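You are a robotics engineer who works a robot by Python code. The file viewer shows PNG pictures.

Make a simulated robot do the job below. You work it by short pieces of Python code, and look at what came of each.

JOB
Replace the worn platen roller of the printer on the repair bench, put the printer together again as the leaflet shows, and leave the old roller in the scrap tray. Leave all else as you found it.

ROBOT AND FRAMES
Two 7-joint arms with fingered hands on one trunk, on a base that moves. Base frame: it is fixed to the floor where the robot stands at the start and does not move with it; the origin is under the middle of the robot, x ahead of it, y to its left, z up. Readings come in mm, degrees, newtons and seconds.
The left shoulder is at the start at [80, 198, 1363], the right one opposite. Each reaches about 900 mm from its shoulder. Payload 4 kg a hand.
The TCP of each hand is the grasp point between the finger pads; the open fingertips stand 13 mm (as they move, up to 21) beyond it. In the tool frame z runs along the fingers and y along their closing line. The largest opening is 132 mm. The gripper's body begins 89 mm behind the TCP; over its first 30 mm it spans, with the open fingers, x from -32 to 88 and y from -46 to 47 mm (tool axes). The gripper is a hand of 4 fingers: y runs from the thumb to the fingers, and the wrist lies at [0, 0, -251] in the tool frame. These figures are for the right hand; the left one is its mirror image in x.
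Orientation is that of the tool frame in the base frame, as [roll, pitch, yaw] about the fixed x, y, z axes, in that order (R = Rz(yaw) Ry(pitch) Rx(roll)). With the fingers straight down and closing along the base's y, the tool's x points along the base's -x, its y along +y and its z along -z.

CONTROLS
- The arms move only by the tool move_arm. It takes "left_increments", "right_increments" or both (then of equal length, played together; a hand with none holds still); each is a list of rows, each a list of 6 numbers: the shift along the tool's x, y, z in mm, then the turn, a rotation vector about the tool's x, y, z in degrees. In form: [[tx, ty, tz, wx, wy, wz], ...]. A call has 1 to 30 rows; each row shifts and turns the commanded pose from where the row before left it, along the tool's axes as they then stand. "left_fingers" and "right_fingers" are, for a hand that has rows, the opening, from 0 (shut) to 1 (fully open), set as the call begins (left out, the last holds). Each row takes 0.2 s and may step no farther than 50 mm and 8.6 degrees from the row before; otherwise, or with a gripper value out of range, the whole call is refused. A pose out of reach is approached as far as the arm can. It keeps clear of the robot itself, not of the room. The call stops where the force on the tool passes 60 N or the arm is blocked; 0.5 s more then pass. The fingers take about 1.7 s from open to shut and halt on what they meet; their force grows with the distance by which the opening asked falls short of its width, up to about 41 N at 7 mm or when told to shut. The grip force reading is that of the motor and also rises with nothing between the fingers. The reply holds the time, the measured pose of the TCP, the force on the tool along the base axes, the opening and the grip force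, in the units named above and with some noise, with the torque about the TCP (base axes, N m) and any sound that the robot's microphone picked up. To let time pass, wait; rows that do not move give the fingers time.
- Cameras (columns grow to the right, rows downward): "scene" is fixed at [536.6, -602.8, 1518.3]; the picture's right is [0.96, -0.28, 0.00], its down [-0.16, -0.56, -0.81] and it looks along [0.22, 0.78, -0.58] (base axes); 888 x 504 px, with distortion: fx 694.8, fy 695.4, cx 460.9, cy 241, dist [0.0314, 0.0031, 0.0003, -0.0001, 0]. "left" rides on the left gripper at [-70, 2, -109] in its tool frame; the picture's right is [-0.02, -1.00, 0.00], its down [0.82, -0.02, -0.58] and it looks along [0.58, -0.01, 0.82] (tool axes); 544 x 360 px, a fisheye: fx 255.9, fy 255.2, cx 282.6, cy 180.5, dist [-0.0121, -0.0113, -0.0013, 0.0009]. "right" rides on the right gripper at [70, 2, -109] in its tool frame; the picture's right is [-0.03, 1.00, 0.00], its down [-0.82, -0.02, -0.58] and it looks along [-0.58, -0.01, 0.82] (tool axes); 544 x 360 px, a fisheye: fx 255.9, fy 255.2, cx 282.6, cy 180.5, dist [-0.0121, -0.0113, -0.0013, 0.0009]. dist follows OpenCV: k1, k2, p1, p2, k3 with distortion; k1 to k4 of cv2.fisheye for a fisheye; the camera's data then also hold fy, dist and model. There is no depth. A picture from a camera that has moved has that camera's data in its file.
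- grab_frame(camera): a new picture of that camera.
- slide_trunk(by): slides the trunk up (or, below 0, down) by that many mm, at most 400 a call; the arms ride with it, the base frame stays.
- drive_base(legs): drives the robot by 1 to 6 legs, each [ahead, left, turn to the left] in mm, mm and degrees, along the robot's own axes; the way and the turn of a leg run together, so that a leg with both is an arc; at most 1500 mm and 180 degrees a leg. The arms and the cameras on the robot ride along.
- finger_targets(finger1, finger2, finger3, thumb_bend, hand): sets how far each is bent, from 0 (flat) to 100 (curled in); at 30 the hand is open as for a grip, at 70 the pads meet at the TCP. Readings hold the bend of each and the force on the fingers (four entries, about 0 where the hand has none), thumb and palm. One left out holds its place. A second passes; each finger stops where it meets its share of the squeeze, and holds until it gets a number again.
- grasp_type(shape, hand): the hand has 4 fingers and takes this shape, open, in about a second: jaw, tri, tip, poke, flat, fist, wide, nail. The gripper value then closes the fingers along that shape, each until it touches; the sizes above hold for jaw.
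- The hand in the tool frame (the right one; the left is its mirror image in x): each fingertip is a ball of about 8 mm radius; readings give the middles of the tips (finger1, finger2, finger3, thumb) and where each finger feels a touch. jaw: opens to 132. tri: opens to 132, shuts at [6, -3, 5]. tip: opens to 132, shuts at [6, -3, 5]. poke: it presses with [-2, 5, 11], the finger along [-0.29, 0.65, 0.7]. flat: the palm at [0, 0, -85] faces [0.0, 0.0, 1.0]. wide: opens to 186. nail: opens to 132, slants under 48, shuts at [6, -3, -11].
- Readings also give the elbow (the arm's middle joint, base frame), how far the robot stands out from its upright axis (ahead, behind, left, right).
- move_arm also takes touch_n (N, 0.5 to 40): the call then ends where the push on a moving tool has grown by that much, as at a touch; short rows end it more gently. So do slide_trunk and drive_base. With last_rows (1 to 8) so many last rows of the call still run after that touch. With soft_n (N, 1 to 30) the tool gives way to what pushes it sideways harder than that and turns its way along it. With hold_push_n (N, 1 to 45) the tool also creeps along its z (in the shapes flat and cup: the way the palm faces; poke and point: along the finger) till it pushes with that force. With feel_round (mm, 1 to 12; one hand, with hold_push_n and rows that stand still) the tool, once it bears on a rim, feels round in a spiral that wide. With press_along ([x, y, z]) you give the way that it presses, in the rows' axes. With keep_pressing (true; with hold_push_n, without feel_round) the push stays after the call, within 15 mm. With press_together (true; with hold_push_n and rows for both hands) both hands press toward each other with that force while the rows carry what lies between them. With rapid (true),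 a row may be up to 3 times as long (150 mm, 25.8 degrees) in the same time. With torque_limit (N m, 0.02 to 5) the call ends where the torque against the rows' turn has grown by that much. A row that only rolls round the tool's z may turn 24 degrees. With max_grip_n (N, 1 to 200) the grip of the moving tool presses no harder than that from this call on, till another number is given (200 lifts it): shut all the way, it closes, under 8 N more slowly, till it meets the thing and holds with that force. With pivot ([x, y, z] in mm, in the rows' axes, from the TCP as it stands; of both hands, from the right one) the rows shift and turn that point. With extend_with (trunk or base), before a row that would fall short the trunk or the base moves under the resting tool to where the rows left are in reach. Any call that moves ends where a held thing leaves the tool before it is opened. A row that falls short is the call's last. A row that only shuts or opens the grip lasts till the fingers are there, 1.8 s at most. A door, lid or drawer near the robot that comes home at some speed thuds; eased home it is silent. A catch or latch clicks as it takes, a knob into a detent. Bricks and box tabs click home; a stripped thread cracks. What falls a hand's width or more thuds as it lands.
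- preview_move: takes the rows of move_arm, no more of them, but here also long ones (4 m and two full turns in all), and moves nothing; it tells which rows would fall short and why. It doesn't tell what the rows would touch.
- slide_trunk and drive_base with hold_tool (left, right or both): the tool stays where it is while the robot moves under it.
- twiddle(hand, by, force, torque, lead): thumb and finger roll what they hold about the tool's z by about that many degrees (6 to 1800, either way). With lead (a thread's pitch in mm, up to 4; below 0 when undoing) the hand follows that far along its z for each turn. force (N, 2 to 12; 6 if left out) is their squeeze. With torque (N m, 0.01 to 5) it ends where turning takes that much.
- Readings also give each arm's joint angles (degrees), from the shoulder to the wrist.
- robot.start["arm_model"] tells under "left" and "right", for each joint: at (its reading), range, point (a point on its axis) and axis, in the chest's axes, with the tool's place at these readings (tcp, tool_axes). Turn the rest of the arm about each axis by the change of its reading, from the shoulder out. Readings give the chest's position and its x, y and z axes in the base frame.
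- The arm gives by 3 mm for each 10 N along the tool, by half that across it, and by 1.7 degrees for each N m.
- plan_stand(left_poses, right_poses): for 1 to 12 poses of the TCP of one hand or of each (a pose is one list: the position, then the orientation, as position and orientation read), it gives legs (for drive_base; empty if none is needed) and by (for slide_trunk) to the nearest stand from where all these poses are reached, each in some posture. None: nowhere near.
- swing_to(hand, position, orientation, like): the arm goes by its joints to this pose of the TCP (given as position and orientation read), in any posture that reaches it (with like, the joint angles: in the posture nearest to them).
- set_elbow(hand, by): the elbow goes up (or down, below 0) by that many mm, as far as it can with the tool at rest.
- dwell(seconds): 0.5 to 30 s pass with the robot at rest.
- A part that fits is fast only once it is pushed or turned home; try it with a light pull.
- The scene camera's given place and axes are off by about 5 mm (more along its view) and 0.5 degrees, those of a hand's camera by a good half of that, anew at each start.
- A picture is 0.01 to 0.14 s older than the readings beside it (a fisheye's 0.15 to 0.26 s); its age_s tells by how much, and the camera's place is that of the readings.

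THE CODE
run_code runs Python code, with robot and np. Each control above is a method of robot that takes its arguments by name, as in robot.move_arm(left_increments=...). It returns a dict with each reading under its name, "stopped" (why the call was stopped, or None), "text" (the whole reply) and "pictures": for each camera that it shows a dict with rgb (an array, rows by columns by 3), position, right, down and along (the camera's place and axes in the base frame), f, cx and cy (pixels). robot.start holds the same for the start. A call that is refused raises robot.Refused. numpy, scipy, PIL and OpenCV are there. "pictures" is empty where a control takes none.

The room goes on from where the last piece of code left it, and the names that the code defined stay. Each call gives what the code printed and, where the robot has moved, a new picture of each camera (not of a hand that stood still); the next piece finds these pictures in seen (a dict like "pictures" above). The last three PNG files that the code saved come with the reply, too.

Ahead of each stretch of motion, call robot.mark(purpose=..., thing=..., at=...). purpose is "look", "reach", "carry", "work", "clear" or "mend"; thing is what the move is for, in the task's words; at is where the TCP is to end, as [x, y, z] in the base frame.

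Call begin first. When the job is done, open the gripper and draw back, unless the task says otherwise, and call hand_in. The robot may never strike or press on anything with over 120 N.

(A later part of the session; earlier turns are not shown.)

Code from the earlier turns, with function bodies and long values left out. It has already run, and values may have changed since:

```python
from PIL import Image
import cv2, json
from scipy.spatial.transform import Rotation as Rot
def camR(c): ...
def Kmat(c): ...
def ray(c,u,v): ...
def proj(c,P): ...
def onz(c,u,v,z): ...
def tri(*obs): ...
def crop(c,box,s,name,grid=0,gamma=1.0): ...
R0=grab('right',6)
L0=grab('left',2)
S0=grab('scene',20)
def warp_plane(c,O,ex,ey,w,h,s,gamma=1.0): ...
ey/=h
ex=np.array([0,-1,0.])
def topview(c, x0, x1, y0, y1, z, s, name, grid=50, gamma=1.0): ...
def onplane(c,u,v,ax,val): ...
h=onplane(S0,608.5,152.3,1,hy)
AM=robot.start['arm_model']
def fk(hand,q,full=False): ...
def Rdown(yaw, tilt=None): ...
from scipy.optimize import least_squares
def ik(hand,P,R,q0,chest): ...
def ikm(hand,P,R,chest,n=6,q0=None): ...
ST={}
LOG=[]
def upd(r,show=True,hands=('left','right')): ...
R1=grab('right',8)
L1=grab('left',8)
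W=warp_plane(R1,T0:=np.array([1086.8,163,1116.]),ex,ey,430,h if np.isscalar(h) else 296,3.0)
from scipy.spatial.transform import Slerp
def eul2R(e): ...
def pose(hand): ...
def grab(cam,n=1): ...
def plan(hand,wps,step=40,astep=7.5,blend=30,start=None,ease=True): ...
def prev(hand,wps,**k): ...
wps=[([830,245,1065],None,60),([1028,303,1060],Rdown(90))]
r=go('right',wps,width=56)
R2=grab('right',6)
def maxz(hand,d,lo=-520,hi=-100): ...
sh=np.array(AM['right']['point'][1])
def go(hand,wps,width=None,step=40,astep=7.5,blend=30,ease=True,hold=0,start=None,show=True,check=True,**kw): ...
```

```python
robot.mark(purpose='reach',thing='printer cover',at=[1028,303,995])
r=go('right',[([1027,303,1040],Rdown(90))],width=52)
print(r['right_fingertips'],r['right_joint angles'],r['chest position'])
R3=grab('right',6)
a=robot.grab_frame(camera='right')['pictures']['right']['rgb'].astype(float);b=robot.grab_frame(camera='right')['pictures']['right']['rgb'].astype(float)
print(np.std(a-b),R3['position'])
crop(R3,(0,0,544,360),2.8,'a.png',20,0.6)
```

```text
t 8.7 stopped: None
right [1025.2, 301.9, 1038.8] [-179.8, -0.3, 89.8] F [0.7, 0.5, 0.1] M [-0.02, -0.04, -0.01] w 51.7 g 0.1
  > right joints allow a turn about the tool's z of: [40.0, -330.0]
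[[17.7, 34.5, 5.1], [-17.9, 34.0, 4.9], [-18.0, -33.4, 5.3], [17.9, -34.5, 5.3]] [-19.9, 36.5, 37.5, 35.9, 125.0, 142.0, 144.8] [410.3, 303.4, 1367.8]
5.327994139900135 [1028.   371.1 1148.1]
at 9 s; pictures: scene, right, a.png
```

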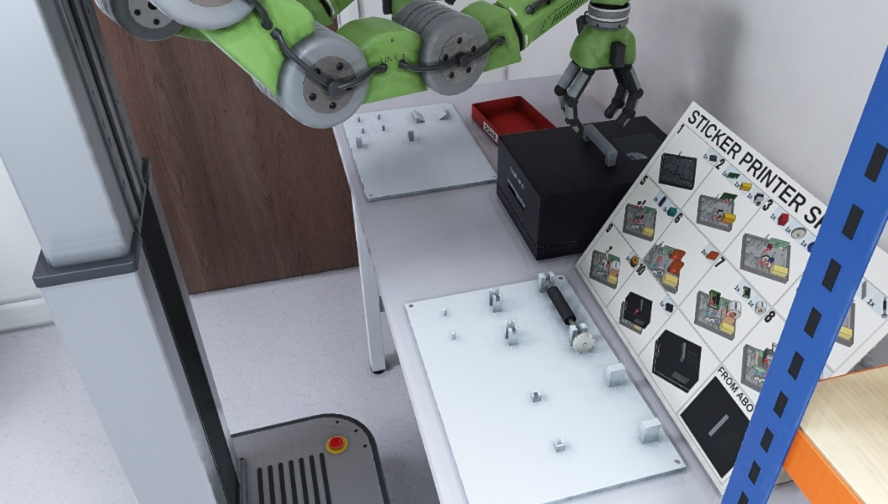

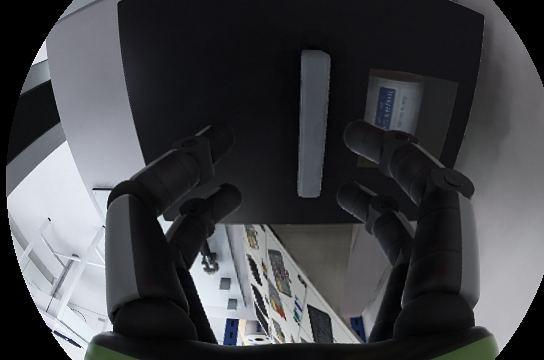

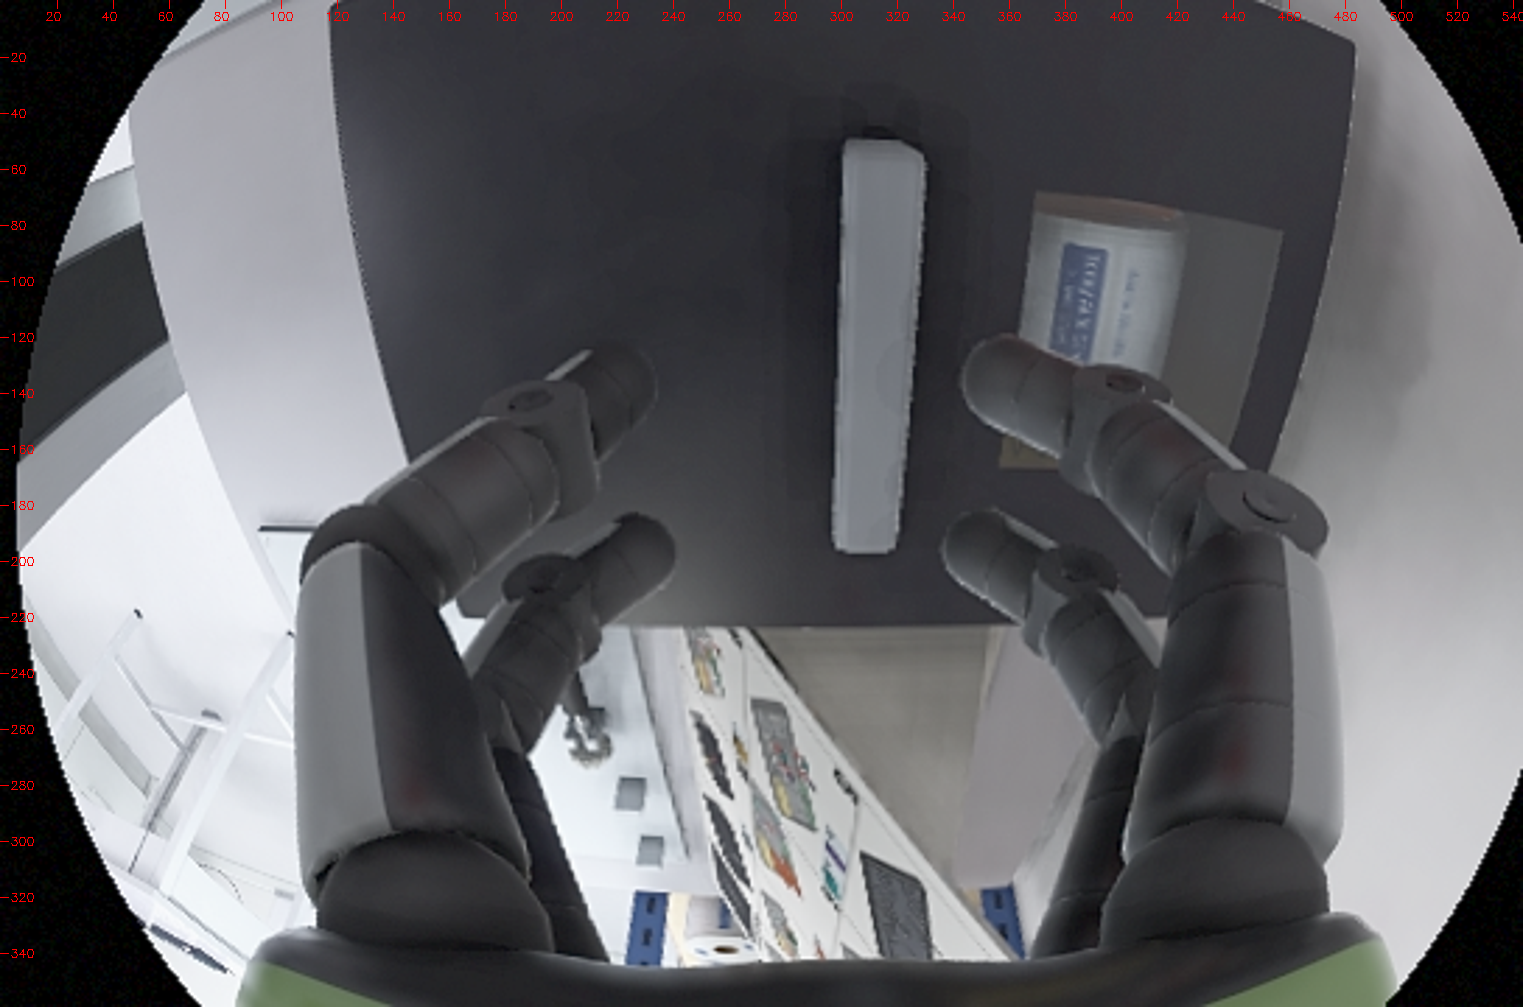

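```python
def toolpose(c):
    h=c['cam'];st=c['st'];return np.array(st[h+'_position']),eul2R(st[h+'_orientation'])
def drawtips(c,tips,box,s,name,gamma=0.6,rad=8):
    P,R=toolpose(c);x0,y0,x1,y1=box
    a=np.array(Image.fromarray((255*(c['rgb']/255.)**gamma).astype(np.uint8)).crop(box).resize(((x1-x0)*s,(y1-y0)*s),Image.BICUBIC))
    for t in tips:
        C=P+R@np.array(t);d=C-c['position'];d/=np.linalg.norm(d);e1=np.cross(d,[0.3,0.2,1]);e1/=np.linalg.norm(e1);e2=np.cross(d,e1)
        th=np.linspace(0,2*np.pi,40);uv=proj(c,C+rad*(np.outer(np.cos(th),e1)+np.outer(np.sin(th),e2)))
        for u,v in uv: cv2.circle(a,(int((u-x0+.5)*s),int((v-y0+.5)*s)),1,(0,255,0),-1)
    Image.fromarray(a).save(name)
R3=grab('right',16)
drawtips(R3,ST['right_fingertips'],(180,30,400,230),6,'a.png',0.45)
P,R=toolpose(R3);print(R.T@(R3['position']-P),(R.T@camR(R3)).round(4).tolist())
for z in (995,1001):
    print(z,[onz(R3,*uv,z) for uv in [(301.5,55),(329.5,56),(297.5,196.5),(319.5,196.5)]])
print([onz(R3,*uv,975) for uv in [(118,2),(483,15),(164,220),(300,223)]])
print(tri((R3,297.5,196.5),(S0,608.5,152.3)),tri((R3,319.5,196.5),(S0,617,151.3)))
print(tri((R3,164,220),(R1,257.3,268)))
```

```text
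[  69.8    2.2 -108.9] [[-0.0243, -0.8168, -0.5764], [0.9997, -0.0195, -0.0146], [0.0007, -0.5766, 0.817]]
995 [array([1037.8,  353.1,  995. ]), array([1054.3,  352.8,  995. ]), array([1035.4,  249. ,  995. ]), array([1052.3,  248.5,  995. ])]
1001 [array([1037.4,  353.9, 1001. ]), array([1053.3,  353.5, 1001. ]), array([1035.1,  253.8, 1001. ]), array([1051.4,  253.3, 1001. ])]
[array([908.6, 412. , 975. ]), array([1186.2,  405.9,  975. ]), array([901. , 203.8, 975. ]), array([1039. ,  200.8,  975. ])]
(array([1029. ,  256.1,  999.1]), [6.8, 6.8]) (array([1044.4,  256.4,  999.3]), [7.7, 7.7])
(array([902.2, 205.8, 976.6]), [0.3, 0.3])
at 9 s; pictures: a.png
```

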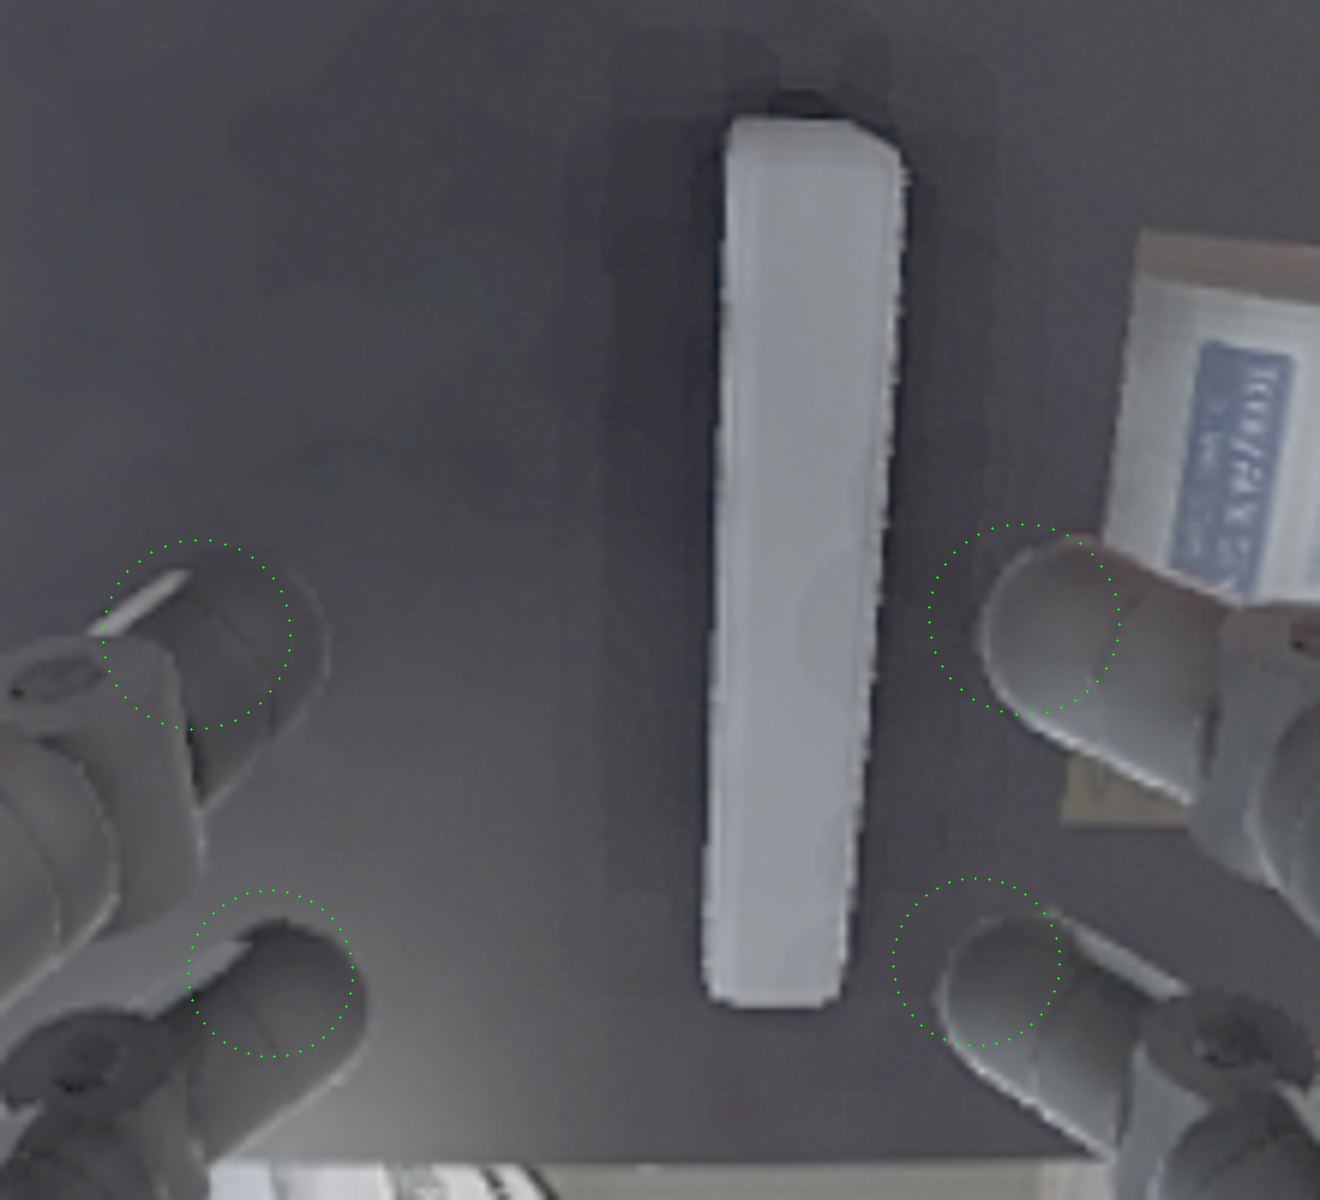

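```python
from scipy.ndimage import map_coordinates, gaussian_filter
def gray(c): return c.get('f32',c['rgb'].astype(np.float32)).mean(2)
def edgepts(c,cu,cv_,r0,a0,a1,dr=5,n=15,sign=+1):
    g=gaussian_filter(gray(c),0.6);out=[]
    for a in np.radians(np.linspace(a0,a1,n)):
        rs=np.arange(r0-dr,r0+dr,0.1);us=cu+rs*np.cos(a);vs=cv_+rs*np.sin(a)
        p=map_coordinates(g,[vs,us],order=3);d=np.gradient(p)*sign if sign else np.abs(np.gradient(p))
        k=np.argmax(d);out.append((us[k],vs[k]))
    return np.array(out)
def blob(c,u,v,r=3.5,dark=True,it=4):
    g=gray(c)
    for _ in range(it):
        ys,xs=np.mgrid[int(v-r-2):int(v+r+3),int(u-r-2):int(u+r+3)]
        ok=(ys>=0)&(xs>=0)&(ys<g.shape[0])&(xs<g.shape[1]);ys=ys[ok];xs=xs[ok]
        d=np.hypot(xs-u,ys-v);val=g[ys,xs];bg=np.median(val[(d>r-0.5)&(d<r+1.5)])
        w=np.clip((bg-val) if dark else (val-bg),0,None)*(d<r);w=np.clip(w-0.15*w.max(),0,None)
        u,v=(w*xs).sum()/w.sum(),(w*ys).sum()/w.sum()
    return float(u),float(v)
def showpts(c,box,s,name,pts,gamma=1.0,grid=10):
    crop(c,box,s,name,grid,gamma);a=np.array(Image.open(name))
    for u,v in pts: cv2.circle(a,(int((u-box[0]+.5)*s),int((v-box[1]+.5)*s)),2,(0,255,0),-1)
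    Image.fromarray(a).save(name)
for c,n in ((R0,'right'),(R1,'right'),(L0,'left'),(L1,'left')): c['cam']=n
S0['cam']='scene'
R0['st']=L0['st']={k:v for k,v in robot.start.items() if k!='pictures'}
R1['st']=L1['st']=LOG[1]
E={}
E['R1a']=edgepts(R1,148,141.5,13,-140,20);E['R1b']=edgepts(R1,428,137,13,-200,-40)
E['R0c']=edgepts(R0,166,196,11,-110,10);E['R1d']=edgepts(R1,411,192,11,-200,-70)
E['L0a']=edgepts(L0,142,127,13,-140,20);E['L0b']=edgepts(L0,422,134,13,-200,-40)
E['L0c']=edgepts(L0,156,184,11,-120,10);E['L1d']=edgepts(L1,406,190,11,-200,-70)
showpts(R1,(120,110,460,220),4,'a.png',np.vstack([E[k] for k in E if k[0]=='R']))
showpts(L0,(120,100,460,210),4,'b.png',np.vstack([E[k] for k in E if k[0]=='L']))
crop(R2,(100,0,544,260),3.4,'c.png',20,0.7)
```

```text
at 9 s; pictures: a.png, b.png, c.png
```

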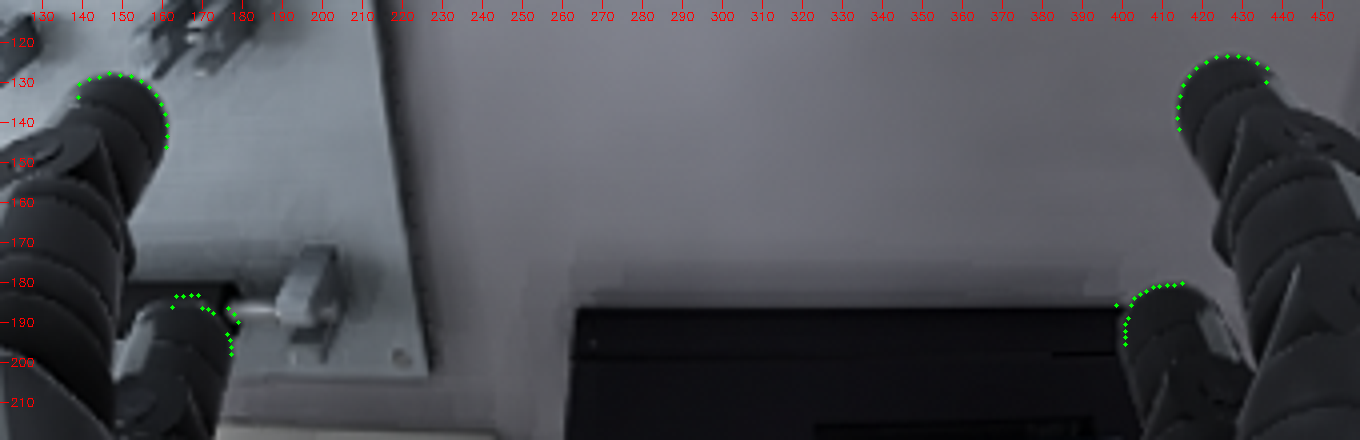

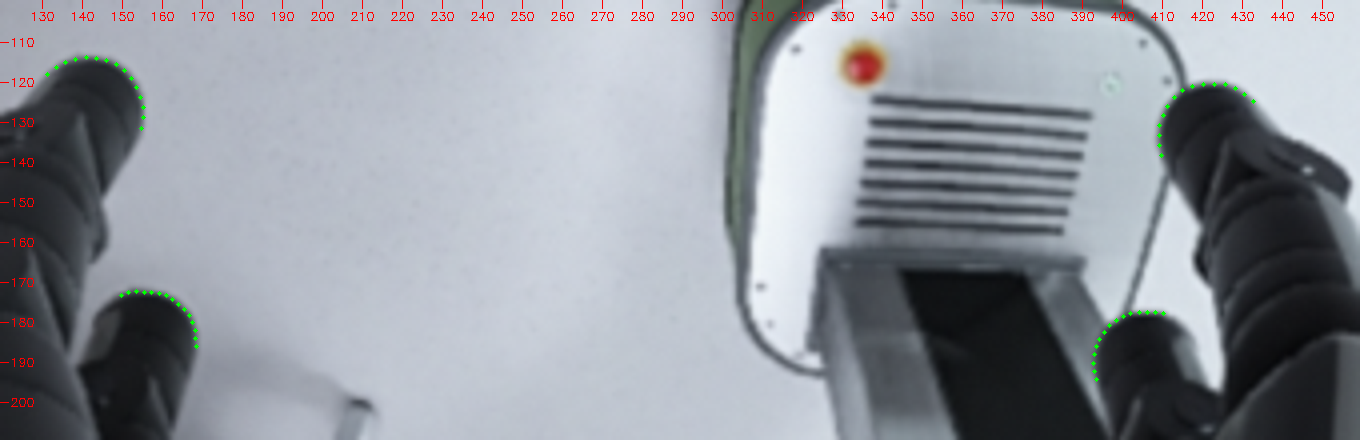

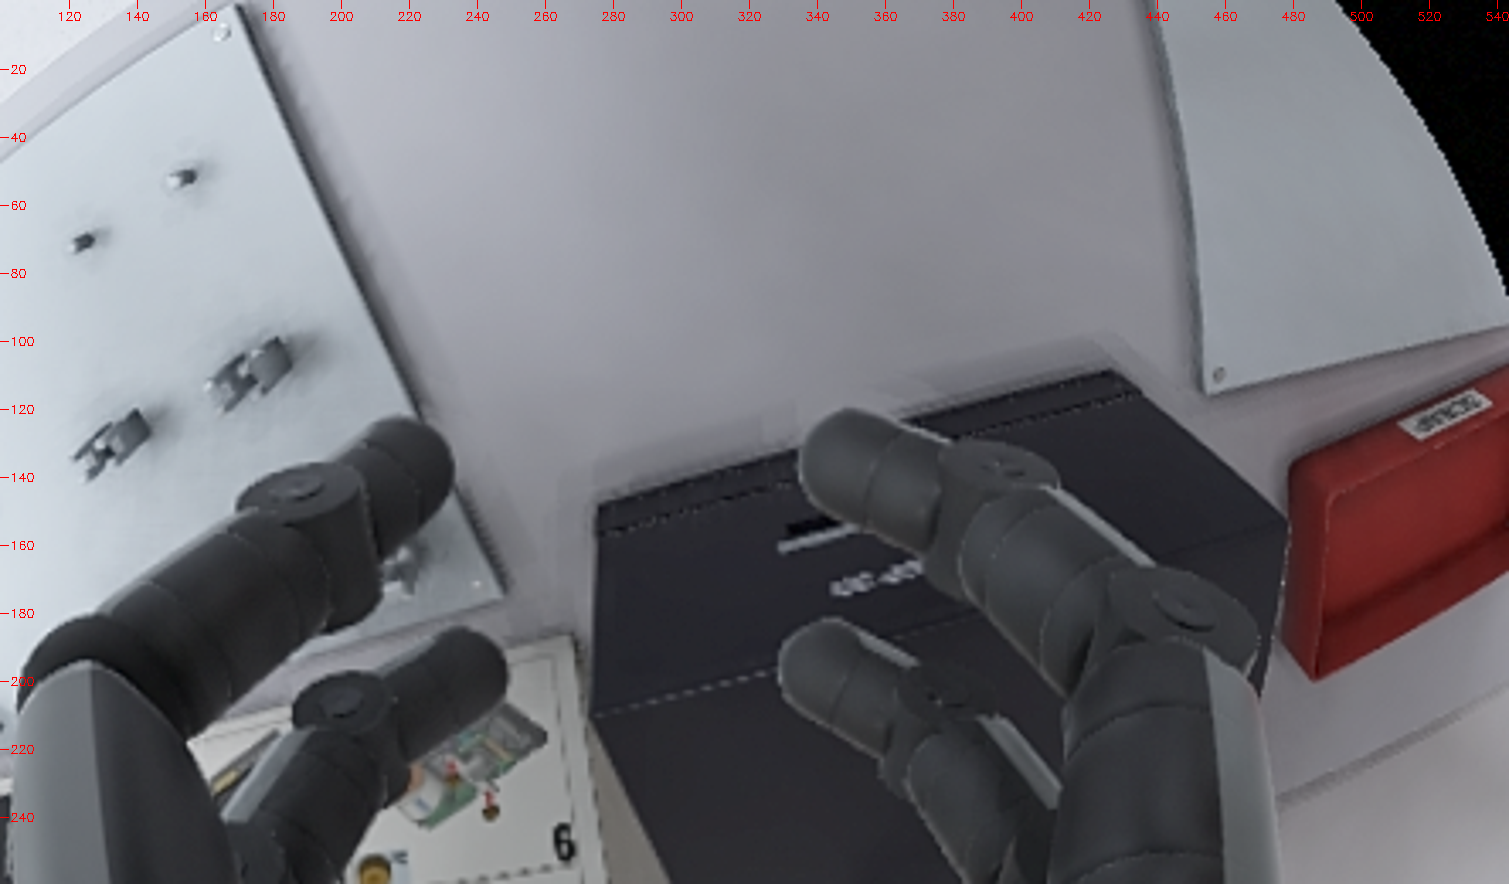

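```python
V=dict(S0=S0,R0=R0,R1=R1,R2=R2,R3=R3,L0=L0,L1=L1)
OBS=[] # (view, point, u, v, sigma)
def ob(view,name,u,v,s=0.5):
    global OBS
    OBS=[o for o in OBS if not(o[0]==view and o[1]==name)]+[(view,name,u,v,s)]
TIPS=[] # (view, centre in tool, pts)
TIPS.append(('R1',[18,-74,5],E['R1a'][1:]));TIPS.append(('R1',[18,74,5],E['R1b'][:-1]))
TIPS.append(('R1',[-18,74,5],E['R1d'][7:]))
TIPS.append(('R2',[18.2,-31.3,4.2],edgepts(R2,218,138,15,-90,70)))
TIPS.append(('R2',[-17.9,-27,4],edgepts(R2,236,197,13,-90,10)))
TIPS.append(('R2',[17.9,27,4],edgepts(R2,350,135,15,-160,-80)))
TIPS.append(('L0',[-18,74,5],E['L0a'][1:]));TIPS.append(('L0',[-18,-74,5],E['L0b'][:-1]))
TIPS.append(('L0',[18,74,5],E['L0c']));TIPS.append(('L1',[18,-74,5],E['L1d']))
for n,(u,v) in dict(p1a=(410,305),p1b=(560,277.5),p1c=(677,461),p2a=(370.3,194.5),p2b=(493.5,176),p2c=(344,116),p2d=(448.3,103)).items():
    ob('S0',n,*blob(S0,u,v,3.2),0.3)
ob('R0','p1c',237,325.5,0.7);ob('R0','p2a',512,245,0.7);ob('R0','p1d',217.5,274.3)
ob('R1','p1b',219.8,198.8);ob('R1','p2a',*blob(R1,490,29));ob('R1','p1a',195.3,-0.2,1.0)
ob('R2','p1a',165,9.3);ob('R2','p2b',*blob(R2,457.8,109.8));ob('R2','p1b',238.8,172,1)
ob('L1','p2b',*blob(L1,433,10.5));ob('L1','p2d',133,1,1)
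ob('S0','prFRb',537,259.5,.7);ob('R1','prFRb',263.7,186.6);ob('R2','prFRb',275.5,148.3)
ob('S0','prFRt',540.5,196.5,.7);ob('R1','prFRt',257.3,268);ob('R2','prFRt',273.3,210.5);ob('R3','prFRt',164,220,1.5)
ob('S0','prFLb',496.5,194,.7);ob('L1','prFLb',464,32.5,1);ob('R2','prFLb',426.5,108.3,.7)
ob('S0','prFLt',498.5,135,.7);ob('R2','prFLt',478.5,152.5,1);ob('R3','prFLt',118,2,1.5)
ob('S0','prBLt',645,115.5,.7);ob('R3','prBLt',483.3,15,1)
ob('S0','h1',608.5,152.3,1);ob('R3','h1',297.5,196.5,1);ob('S0','h2',617,151.3,1);ob('R3','h2',319.5,196.5,1)
ob('S0','h3',583.3,124.5,1);ob('R3','h3',301.5,55,2);ob('S0','h4',592,123.3,1);ob('R3','h4',329.5,56,2)
PLANE={'plate':['p1a','p1b','p1c','p2a','p2b','p2c','p2d']}
CAL={k:np.zeros(6) for k in('scene','left','right')};VC={}
def cal(c,x=None,vx=None):
    """camera with the mount correction (in camera axes) and optional view correction"""
    x=CAL[c['cam']] if x is None else x
    d=dict(c);R=camR(c);p=c['position']+R@x[:3];R=R@Rot.from_rotvec(np.radians(x[3:])).as_matrix()
    if vx is not None:
        p=p+vx[:3];R=Rot.from_rotvec(np.radians(vx[3:])).as_matrix()@R
    d['position']=p;d['right'],d['down'],d['along']=R.T
    return d
NOM={'right':(np.array([70,2,-109.]),None),'left':(np.array([-70,2,-109.]),None)}
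for h,cs in (('right',[R0,R1,R2,R3]),('left',[L0,L1])):
    ps=[];Rs=[]
    for c in cs:
        P,R=toolpose(c);ps.append(R.T@(c['position']-P));Rs.append(R.T@camR(c))
    print(h,np.array(ps))
    NOM[h]=(np.mean(ps,0),Rot.from_matrix(np.array(Rs)).mean().as_matrix())
def toolcam(h,x=None):
    c=dict(V['R1' if h=='right' else 'L1']);c['position']=NOM[h][0];c['right'],c['down'],c['along']=NOM[h][1].T
    return cal(c,x)
PTS={}
def BA(verbose=True,extra=None):
    names=sorted({o[1] for o in OBS if sum(q[1]==o[1] for q in OBS)>=2 or any(o[1] in l for l in PLANE.values())})
    obs=[o for o in OBS if o[1] in names];views=sorted({o[0] for o in obs if V[o[0]]['cam']!='scene'})
    x0=[CAL['scene'],CAL['left'],CAL['right']]+[VC.get(v,np.zeros(6)) for v in views]
    for n in names:
        oo=[(cal(V[o[0]]),o[2],o[3]) for o in obs if o[1]==n]
        x0.append(PTS[n] if n in PTS else (tri(*oo)[0] if len(oo)>1 else onz(*oo[0],860)))
    x0=np.concatenate(x0+[[8.]]);nv=len(views)
    rays=[np.array([camR(V[v]).T@ray(V[v],*p)[1] for p in pts]) for v,_,pts in TIPS]
    byv={v:[o for o in obs if o[0]==v] for v in {o[0] for o in obs}}
    def unpack(x):
        C=dict(scene=x[:6],left=x[6:12],right=x[12:18]);vc={v:x[18+6*i:24+6*i] for i,v in enumerate(views)}
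        P={n:x[18+6*nv+3*i:21+6*nv+3*i] for i,n in enumerate(names)};return C,vc,P
    def f(x,rep=False):
        C,vc,P=unpack(x);res=[C['scene']/[5,5,8,.5,.5,.5],C['left']/[2.5,2.5,2.5,.3,.3,.3],C['right']/[2.5,2.5,2.5,.3,.3,.3],[(x[-1]-8)/.5]]
        for v in views: res.append(vc[v]/([2,2,1,.15,.15,.15] if v in('R0','L0') else [.5,.5,.5,.1,.1,.1]))
        for v,oo in byv.items():
            c=cal(V[v],C[V[v]['cam']],vc.get(v));e=proj(c,[P[o[1]] for o in oo])-np.array([o[2:4] for o in oo])
            res.append((e/np.array([o[4] for o in oo])[:,None]).ravel())
            if rep: print(v,{o[1]:tuple(np.round(k,1).tolist()) for o,k in zip(oo,e)})
        for (v,t,pts),rr in zip(TIPS,rays):
            h=V[v]['cam'];c=toolcam(h,C[h]);q=camR(c).T@(np.array(t)-c['position']);d=np.linalg.norm(q)
            e=(np.arccos(rr@q/d)-np.arcsin(x[-1]/d))*256;res.append(e/(0.5*np.sqrt(len(e)/2)))
            if rep: print('tip',v,t,np.round(e[[0,len(e)//2,-1]],1))
        for l in PLANE.values():
            z=np.array([P[n][2] for n in l if n in P]);res.append((z-z.mean())/0.4)
        if extra: res.append(extra(P))
        return np.concatenate(res)
    s=least_squares(f,x0,loss='soft_l1',f_scale=1.5)
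    C,vc,P=unpack(s.x);CAL.update(C);VC.update(vc);PTS.update(P)
    if verbose:
        f(s.x,True);print('r',s.x[-1])
        for k in vc: print(k,np.round(vc[k],2).tolist())
    for k in C: print(k,np.round(C[k],2).tolist())
    print({n:P[n].round(1).tolist() for n in names})
BA()
```

```text
right [[  70.     0.9 -110.3]
 [  68.6    1.8 -108.4]
 [  70.6    2.4 -109. ]
 [  69.8    2.2 -108.9]]
left [[ -68.7    2.7 -107.8]
 [ -68.7    2.8 -108.7]]
R2 {'p1a': (-0.1, 0.0), 'p2b': (-0.7, 0.3), 'p1b': (1.6, -0.1), 'prFRb': (-0.0, 0.0), 'prFRt': (-0.2, -0.2), 'prFLb': (-0.5, -0.2), 'prFLt': (0.2, 0.1)}
S0 {'p1a': (0.0, -0.1), 'p1b': (-0.1, 0.4), 'p1c': (0.0, -0.0), 'p2a': (0.1, 0.0), 'p2b': (-0.2, -3.4), 'p2c': (0.0, -0.0), 'p2d': (-0.0, 0.4), 'prFRb': (-0.4, 0.4), 'prFRt': (0.4, -0.7), 'prFLb': (0.1, -0.7), 'prFLt': (0.1, 0.2), 'prBLt': (-0.1, 0.1), 'h1': (0.1, -0.0), 'h2': (0.8, -0.2), 'h3': (0.2, 0.0), 'h4': (0.1, -0.0)}
R0 {'p1c': (0.0, -0.4), 'p2a': (0.7, 0.6)}
R3 {'prFRt': (0.7, -0.0), 'prFLt': (-0.2, 0.0), 'prBLt': (0.1, 0.0), 'h1': (-0.0, -0.0), 'h2': (-0.3, -0.2), 'h3': (-0.3, -0.1), 'h4': (-0.1, -0.1)}
R1 {'p1b': (0.2, 0.2), 'p2a': (0.0, -0.2), 'p1a': (0.1, -0.3), 'prFRb': (0.1, 0.2), 'prFRt': (0.1, -0.0)}
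L1 {'p2b': (0.1, 0.1), 'p2d': (-1.2, -0.4), 'prFLb': (-0.2, -0.3)}
tip R1 [18, -74, 5] [-0.6  2.6  3.7]
tip R1 [18, 74, 5] [0.  0.6 1.1]
tip R1 [-18, 74, 5] [ 0.2 -0.1  0.7]
tip R2 [18.2, -31.3, 4.2] [ 0.6 -1.8  1.3]
tip R2 [-17.9, -27, 4] [ 0.6 -1.7 -1.3]
tip R2 [17.9, 27, 4] [-5.9 -1.   3.9]
tip L0 [-18, 74, 5] [0.9 0.4 0.3]
tip L0 [-18, -74, 5] [0.2 0.6 0.9]
tip L0 [18, 74, 5] [ 0.  -0.6  0.4]
tip L1 [18, -74, 5] [ 0.4 -0.4 -0.3]
r 7.41261648665377
L1 [0.08, 0.1, 0.12, 0.03, -0.02, -0.0]
R0 [-0.25, 0.78, 0.22, 0.18, 0.0, 0.01]
R1 [0.05, 0.31, 0.13, 0.04, -0.03, 0.07]
R2 [-0.07, -0.58, -0.32, -0.14, 0.04, -0.06]
R3 [-0.1, 0.03, -0.05, 0.01, 0.01, -0.0]
scene [5.57, -3.82, -3.86, -0.13, 0.14, 0.28]
left [1.75, 2.93, 3.67, 0.58, -0.08, -0.1]
right [-1.3, -2.21, 5.32, 0.24, -0.3, -0.49]
{'h1': [1032.6, 255.9, 997.9], 'h2': [1048.3, 255.6, 997.8], 'h3': [1034.3, 353.9, 999.0], 'h4': [1049.8, 353.7, 999.1], 'p1a': [684.4, 150.0, 856.2], 'p1b': [917.5, 146.5, 856.6], 'p1c': [914.9, -196.4, 856.3], 'p2a': [682.8, 466.2, 856.2], 'p2b': [917.2, 460.7, 855.9], 'p2c': [686.3, 803.2, 856.3], 'p2d': [921.7, 802.3, 856.4], 'prBLt': [1180.7, 405.6, 971.2], 'prFLb': [903.8, 409.3, 853.8], 'prFLt': [904.8, 411.4, 970.0], 'prFRb': [901.3, 203.1, 853.4], 'prFRt': [901.0, 205.1, 971.9]}
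at 9 s; pictures: none, as the robot has not moved
```

```python
ob('S0','p2b',493.6,176.2,0.4)
TIPS=[t for t in TIPS if not (t[0]=='R2' and t[1][1]>0)]
ob('R2','p1b',239.5,172,1.5)
BA()
def drawtips(c,tips,box,s,name,gamma=0.6,rad=8):
    tc=toolcam(c['cam']);x0,y0,x1,y1=box
    a=np.array(Image.fromarray((255*(c['rgb']/255.)**gamma).astype(np.uint8)).crop(box).resize(((x1-x0)*s,(y1-y0)*s),Image.BICUBIC))
    for t in tips:
        C=np.array(t,float);d=C-tc['position'];d/=np.linalg.norm(d);e1=np.cross(d,[0.3,0.2,1]);e1/=np.linalg.norm(e1);e2=np.cross(d,e1)
        th=np.linspace(0,2*np.pi,40);uv=proj(tc,C+rad*(np.outer(np.cos(th),e1)+np.outer(np.sin(th),e2)))
        for u,v in uv: cv2.circle(a,(int((u-x0+.5)*s),int((v-y0+.5)*s)),1,(0,255,0),-1)
    Image.fromarray(a).save(name)
drawtips(R0,[[18,-74,5],[18,74,5],[-18,74,5],[-18,-74,5]],(120,110,460,220),4,'a.png',0.6,7.5)
drawtips(R3,[[18,-34,5],[18,34,5],[-18,34,5],[-18,-34,5]],(180,110,400,230),6,'b.png',0.45,7.5)
drawtips(R2,R2['st']['right_fingertips'],(180,110,400,230),6,'c.png',0.6,7.5)
```

```text
R2 {'p1a': (-0.2, 0.1), 'p2b': (0.2, 0.1), 'prFRb': (-0.1, 0.1), 'prFRt': (-0.2, -0.2), 'prFLb': (-0.7, -0.2), 'prFLt': (-0.1, 0.2), 'p1b': (0.7, 0.0)}
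S0 {'p1a': (0.0, -0.1), 'p1b': (-0.1, 0.2), 'p1c': (0.0, -0.0), 'p2a': (0.1, -0.0), 'p2c': (-0.0, 0.0), 'p2d': (-0.1, 0.1), 'prFRb': (-0.3, 0.3), 'prFRt': (0.4, -0.8), 'prFLb': (-0.2, -0.8), 'prFLt': (-0.2, -0.0), 'prBLt': (0.0, -0.0), 'h1': (0.1, -0.0), 'h2': (0.9, -0.2), 'h3': (0.2, 0.0), 'h4': (0.1, -0.0), 'p2b': (0.1, 0.2)}
R0 {'p1c': (-0.0, -0.4), 'p2a': (0.8, 0.8)}
R3 {'prFRt': (0.8, -0.3), 'prFLt': (0.1, -0.0), 'prBLt': (-0.0, -0.0), 'h1': (-0.0, -0.0), 'h2': (-0.3, -0.2), 'h3': (-0.2, -0.1), 'h4': (-0.1, -0.0)}
R1 {'p1b': (0.1, 0.2), 'p2a': (-0.0, -0.2), 'p1a': (0.1, -0.3), 'prFRb': (0.2, 0.1), 'prFRt': (0.1, -0.0)}
L1 {'p2b': (-0.1, 0.2), 'p2d': (-0.2, -1.0), 'prFLb': (-0.2, -0.6)}
tip R1 [18, -74, 5] [-1.   2.7  3.9]
tip R1 [18, 74, 5] [-0.8  0.2  1.2]
tip R1 [-18, 74, 5] [-0.2 -0.2  0.8]
tip R2 [18.2, -31.3, 4.2] [ 0.3 -1.3  1.1]
tip R2 [-17.9, -27, 4] [ 0.3 -1.4 -0.9]
tip L0 [-18, 74, 5] [0.8 0.5 0.2]
tip L0 [-18, -74, 5] [0.2 0.7 0.6]
tip L0 [18, 74, 5] [-0.  -0.5  0.2]
tip L1 [18, -74, 5] [ 0.3 -0.4 -0.4]
r 7.556589373539515
L1 [0.14, 0.08, -0.04, 0.03, -0.03, -0.02]
R0 [-0.04, 0.66, 0.34, 0.23, -0.02, -0.01]
R1 [0.06, 0.31, 0.11, 0.03, -0.03, 0.07]
R2 [-0.16, -0.6, -0.07, -0.1, 0.03, -0.03]
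R3 [-0.08, 0.06, -0.13, 0.02, 0.0, -0.0]
scene [5.46, -6.28, -3.85, -0.26, 0.15, 0.39]
left [1.84, 2.47, 3.89, 0.45, -0.12, -0.09]
right [-0.58, -2.18, 5.28, 0.27, -0.44, -0.55]
{'h1': [1032.9, 255.7, 997.3], 'h2': [1048.7, 255.4, 997.1], 'h3': [1034.8, 353.9, 998.1], 'h4': [1050.3, 353.7, 998.2], 'p1a': [684.2, 150.1, 856.5], 'p1b': [917.4, 146.4, 856.8], 'p1c': [914.3, -196.7, 856.7], 'p2a': [682.9, 465.3, 856.6], 'p2b': [916.3, 461.8, 856.7], 'p2c': [686.8, 800.5, 856.7], 'p2d': [921.8, 800.3, 856.7], 'prBLt': [1181.8, 405.9, 969.8], 'prFLb': [903.8, 409.5, 853.3], 'prFLt': [904.9, 411.7, 969.6], 'prFRb': [901.4, 203.2, 852.9], 'prFRt': [901.3, 205.4, 971.6]}
at 9 s; pictures: a.png, b.png, c.png
```

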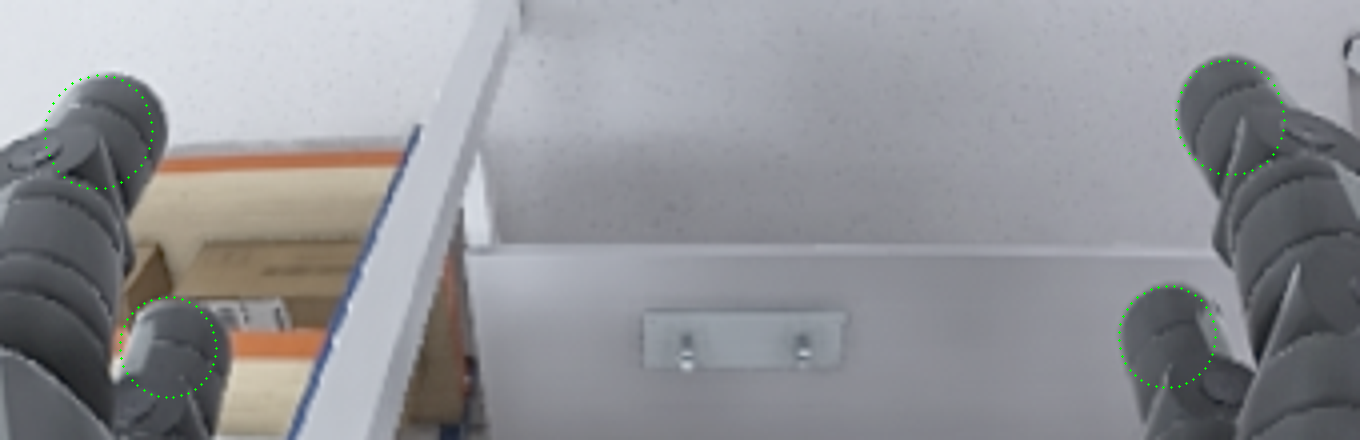

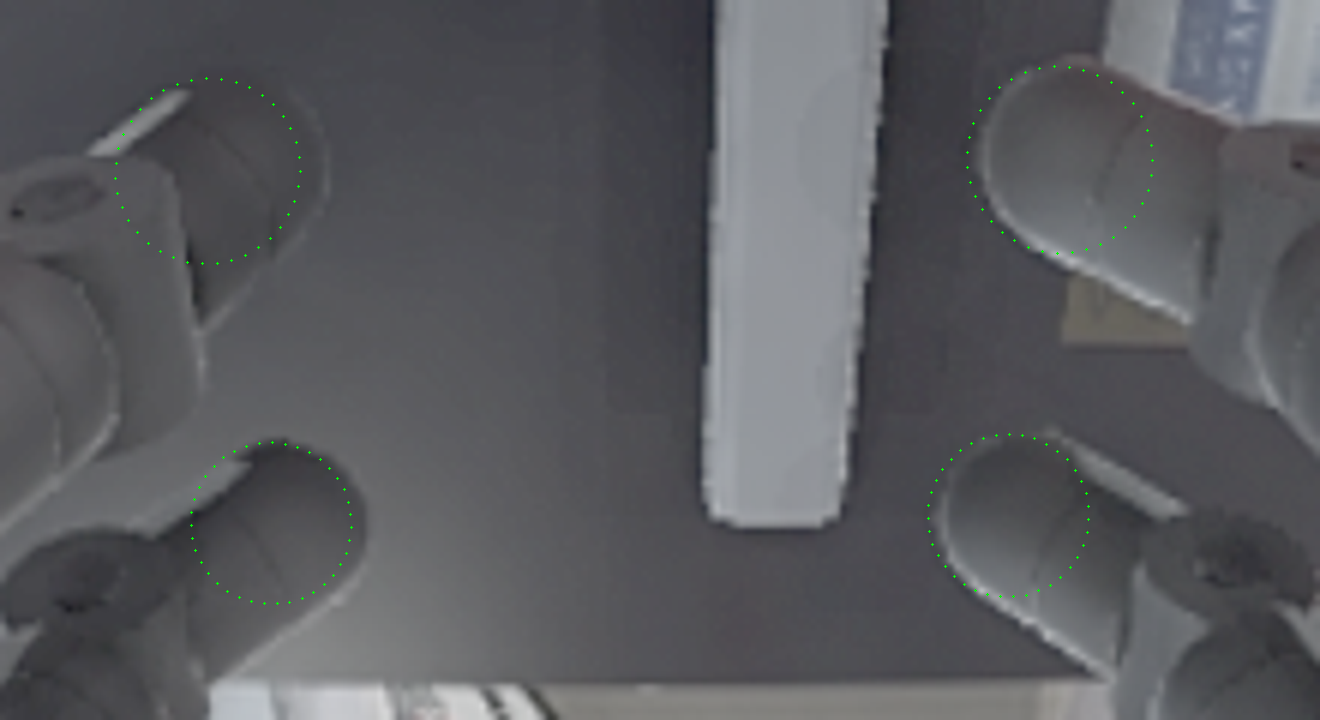

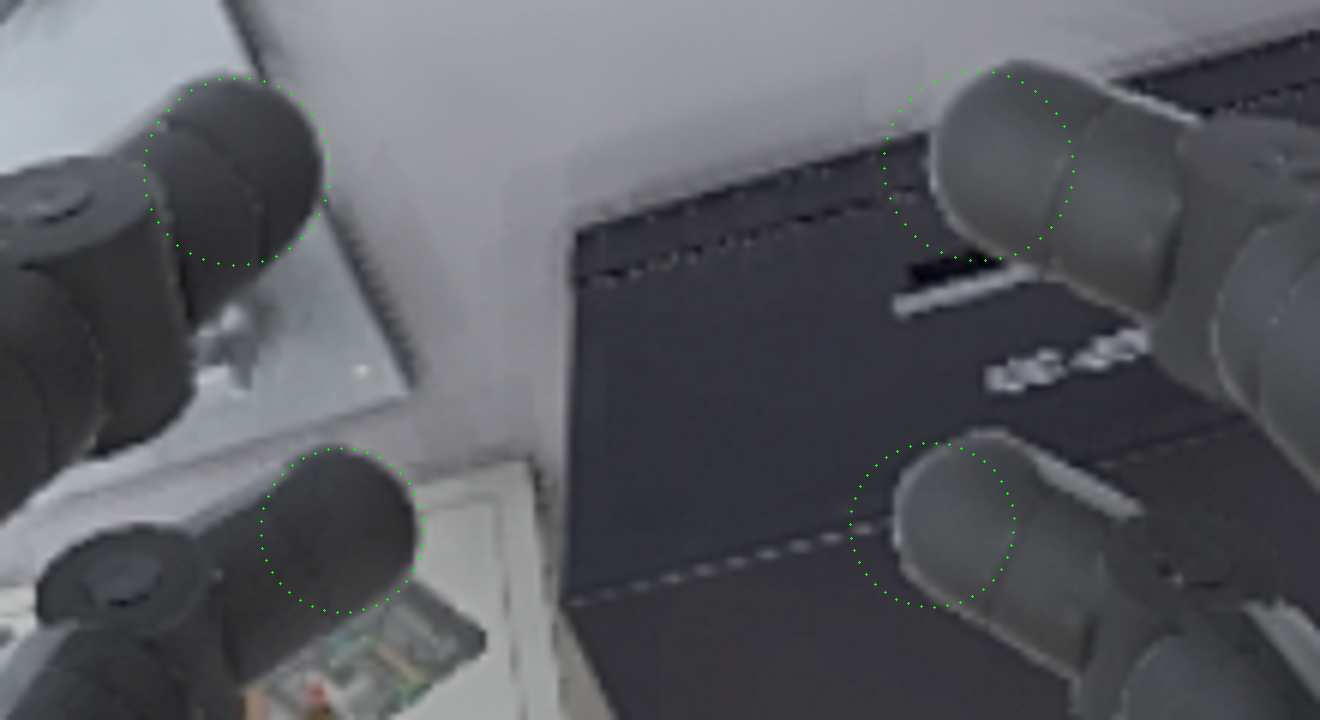

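```python
TIPS=[t for t in TIPS if t[0][0]=='L']
TIPS.append(('R0',[18,-74,5],edgepts(R0,148,141.5,13,-115,10,4)))
TIPS.append(('R0',[18,74,5],edgepts(R0,428,137,13,-195,-60,4)))
TIPS.append(('R0',[-18,-74,5],edgepts(R0,165,196,12,-110,-30,3,8)))
TIPS.append(('R0',[-18,74,5],edgepts(R0,411,193,12,-195,-75,3)))
TIPS.append(('R3',[18,34,5],edgepts(R3,358.5,135.5,15.5,-230,-150,3,8,-1)))
TIPS.append(('R3',[-18,34,5],edgepts(R3,349.5,195,13.5,-230,-150,3,8,-1)))
TIPS.append(('R3',[-18,-34,5],edgepts(R3,227.5,196.5,13.5,-70,40,3,8,1)))
BA()
drawtips(R0,[[18,-74,5],[18,74,5],[-18,74,5],[-18,-74,5]],(120,110,460,220),4,'a.png',0.6,7.8)
drawtips(R3,[[18,-34,5],[18,34,5],[-18,34,5],[-18,-34,5]],(180,110,400,230),6,'b.png',0.45,7.8)
```

```text
R2 {'p1a': (-0.2, 0.0), 'p2b': (0.2, -0.0), 'prFRb': (-0.1, 0.1), 'prFRt': (-0.2, -0.1), 'prFLb': (-0.6, -0.3), 'prFLt': (-0.1, 0.1), 'p1b': (0.7, 0.0)}
S0 {'p1a': (0.1, -0.1), 'p1b': (-0.1, 0.2), 'p1c': (0.0, 0.0), 'p2a': (-0.0, -0.1), 'p2c': (-0.0, -0.0), 'p2d': (-0.1, 0.2), 'prFRb': (-0.3, 0.3), 'prFRt': (0.4, -0.5), 'prFLb': (-0.1, -0.8), 'prFLt': (-0.1, -0.1), 'prBLt': (0.1, -0.1), 'h1': (-0.1, 0.0), 'h2': (0.7, -0.2), 'h3': (-0.1, 0.0), 'h4': (-0.2, 0.0), 'p2b': (0.2, 0.0)}
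R0 {'p1c': (0.1, -0.3), 'p2a': (0.4, 0.4)}
R3 {'prFRt': (0.8, 0.8), 'prFLt': (0.1, -0.1), 'prBLt': (-0.2, -0.0), 'h1': (0.0, 0.0), 'h2': (-0.3, -0.1), 'h3': (0.1, 0.1), 'h4': (0.2, 0.1)}
R1 {'p1b': (0.1, 0.3), 'p2a': (-0.2, -0.0), 'p1a': (0.2, -0.6), 'prFRb': (0.2, 0.1), 'prFRt': (0.2, -0.1)}
L1 {'p2b': (-0.0, 0.2), 'p2d': (-0.6, -0.7), 'prFLb': (-0.1, -0.6)}
tip L0 [-18, 74, 5] [ 0.5  0.5 -0.1]
tip L0 [-18, -74, 5] [-0.1  0.7  0.3]
tip L0 [18, 74, 5] [-0.1 -0.4 -0. ]
tip L1 [18, -74, 5] [-0.  -0.3 -0.5]
tip R0 [18, -74, 5] [-0.   0.4  0.6]
tip R0 [18, 74, 5] [0.3 0.9 0.6]
tip R0 [-18, -74, 5] [-2.6  2.   3.4]
tip R0 [-18, 74, 5] [ 0.1 -0.1 -0.6]
tip R3 [18, 34, 5] [-0.5 -0.5 -0.1]
tip R3 [-18, 34, 5] [ 0.8  0.5 -0.1]
tip R3 [-18, -34, 5] [-1.5 -0.7 -0.2]
r 7.7876448278994514
L1 [0.1, 0.07, 0.04, 0.03, -0.02, -0.01]
R0 [-0.06, 0.72, 0.14, 0.11, 0.0, 0.01]
R1 [0.11, 0.51, -0.02, 0.04, -0.03, 0.07]
R2 [-0.25, -0.64, -0.05, -0.11, 0.05, -0.02]
R3 [-0.01, -0.05, -0.04, -0.01, 0.01, 0.01]
scene [5.08, -6.56, -3.41, -0.23, 0.15, 0.41]
left [1.77, 2.2, 4.17, 0.44, -0.11, -0.08]
right [-2.86, -2.14, 4.12, 0.21, -0.08, -0.39]
{'h1': [1031.9, 255.7, 998.3], 'h2': [1047.7, 255.4, 998.1], 'h3': [1033.8, 354.2, 999.1], 'h4': [1049.4, 353.9, 999.1], 'p1a': [683.9, 150.1, 857.8], 'p1b': [916.6, 146.4, 858.1], 'p1c': [913.4, -196.3, 858.0], 'p2a': [682.5, 465.6, 857.9], 'p2b': [916.0, 462.6, 857.9], 'p2c': [686.5, 800.8, 858.0], 'p2d': [921.3, 799.7, 858.1], 'prBLt': [1181.7, 406.6, 970.5], 'prFLb': [903.6, 410.1, 854.1], 'prFLt': [904.5, 411.6, 970.8], 'prFRb': [900.7, 203.1, 854.4], 'prFRt': [900.4, 204.6, 972.8]}
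at 9 s; pictures: a.png, b.png
```

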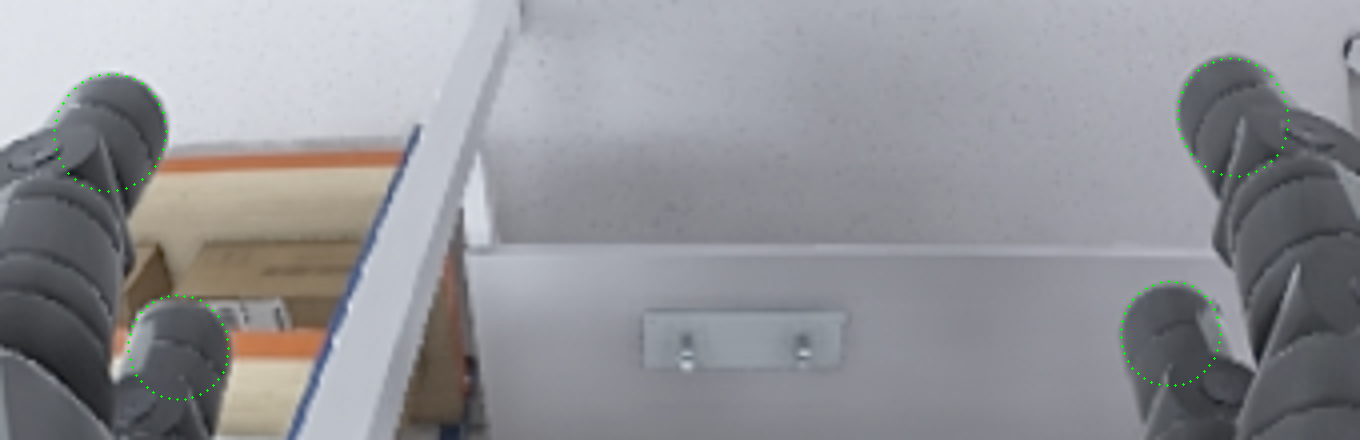

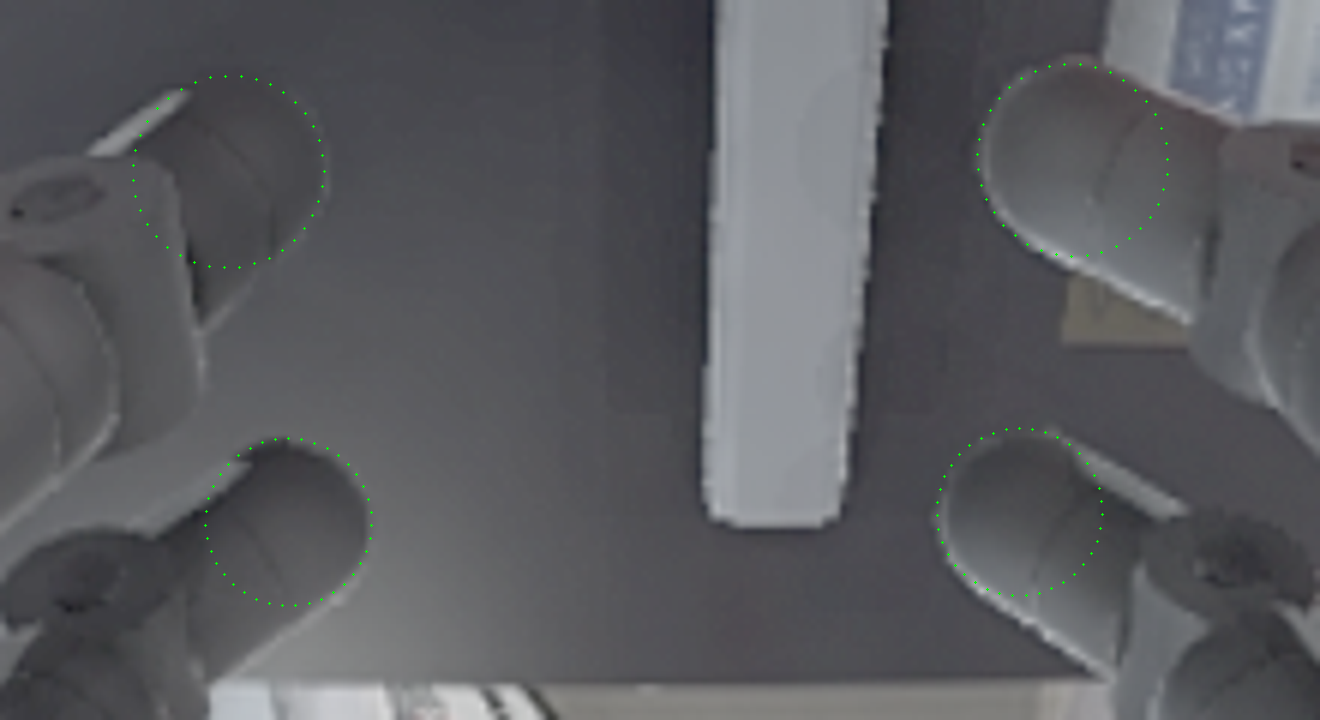

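```python
def tcp_from_cam(c):
    h=c['cam'];R=camR(c)@NOM[h][1].T;return c['position']-R@NOM[h][0],R
print(tcp_from_cam(R3)[0],ST['right_position'])
robot.mark(purpose='reach',thing='printer cover',at=[1040.7,304.8,997])
r=go('right',[([1040.7,304.8,1018],Rdown(89),12),([1040.7,304.8,997],None)],step=15,hold=1)
R4=grab('right',6)
drawtips(R4,[[18,-34,5],[18,34,5],[-18,34,5],[-18,-34,5]],(180,10,400,260),4,'a.png',0.5,7.8)
print(tcp_from_cam(R4)[0])
```

```text
[1025.5  302.  1038.5] [1025.2, 301.9, 1038.8]
t 10.2 stopped: None
right [1040.3, 303.6, 996.9] [-179.8, -0.1, 88.7] F [0.3, 1.0, -0.3] M [-0.03, 0.02, 0.01] w 51.7 g 0.0
  > right joints allow a turn about the tool's z of: [20.0, -330.0]
[1039.8  303.2  996.6]
at 10 s; pictures: scene, right, a.png
```

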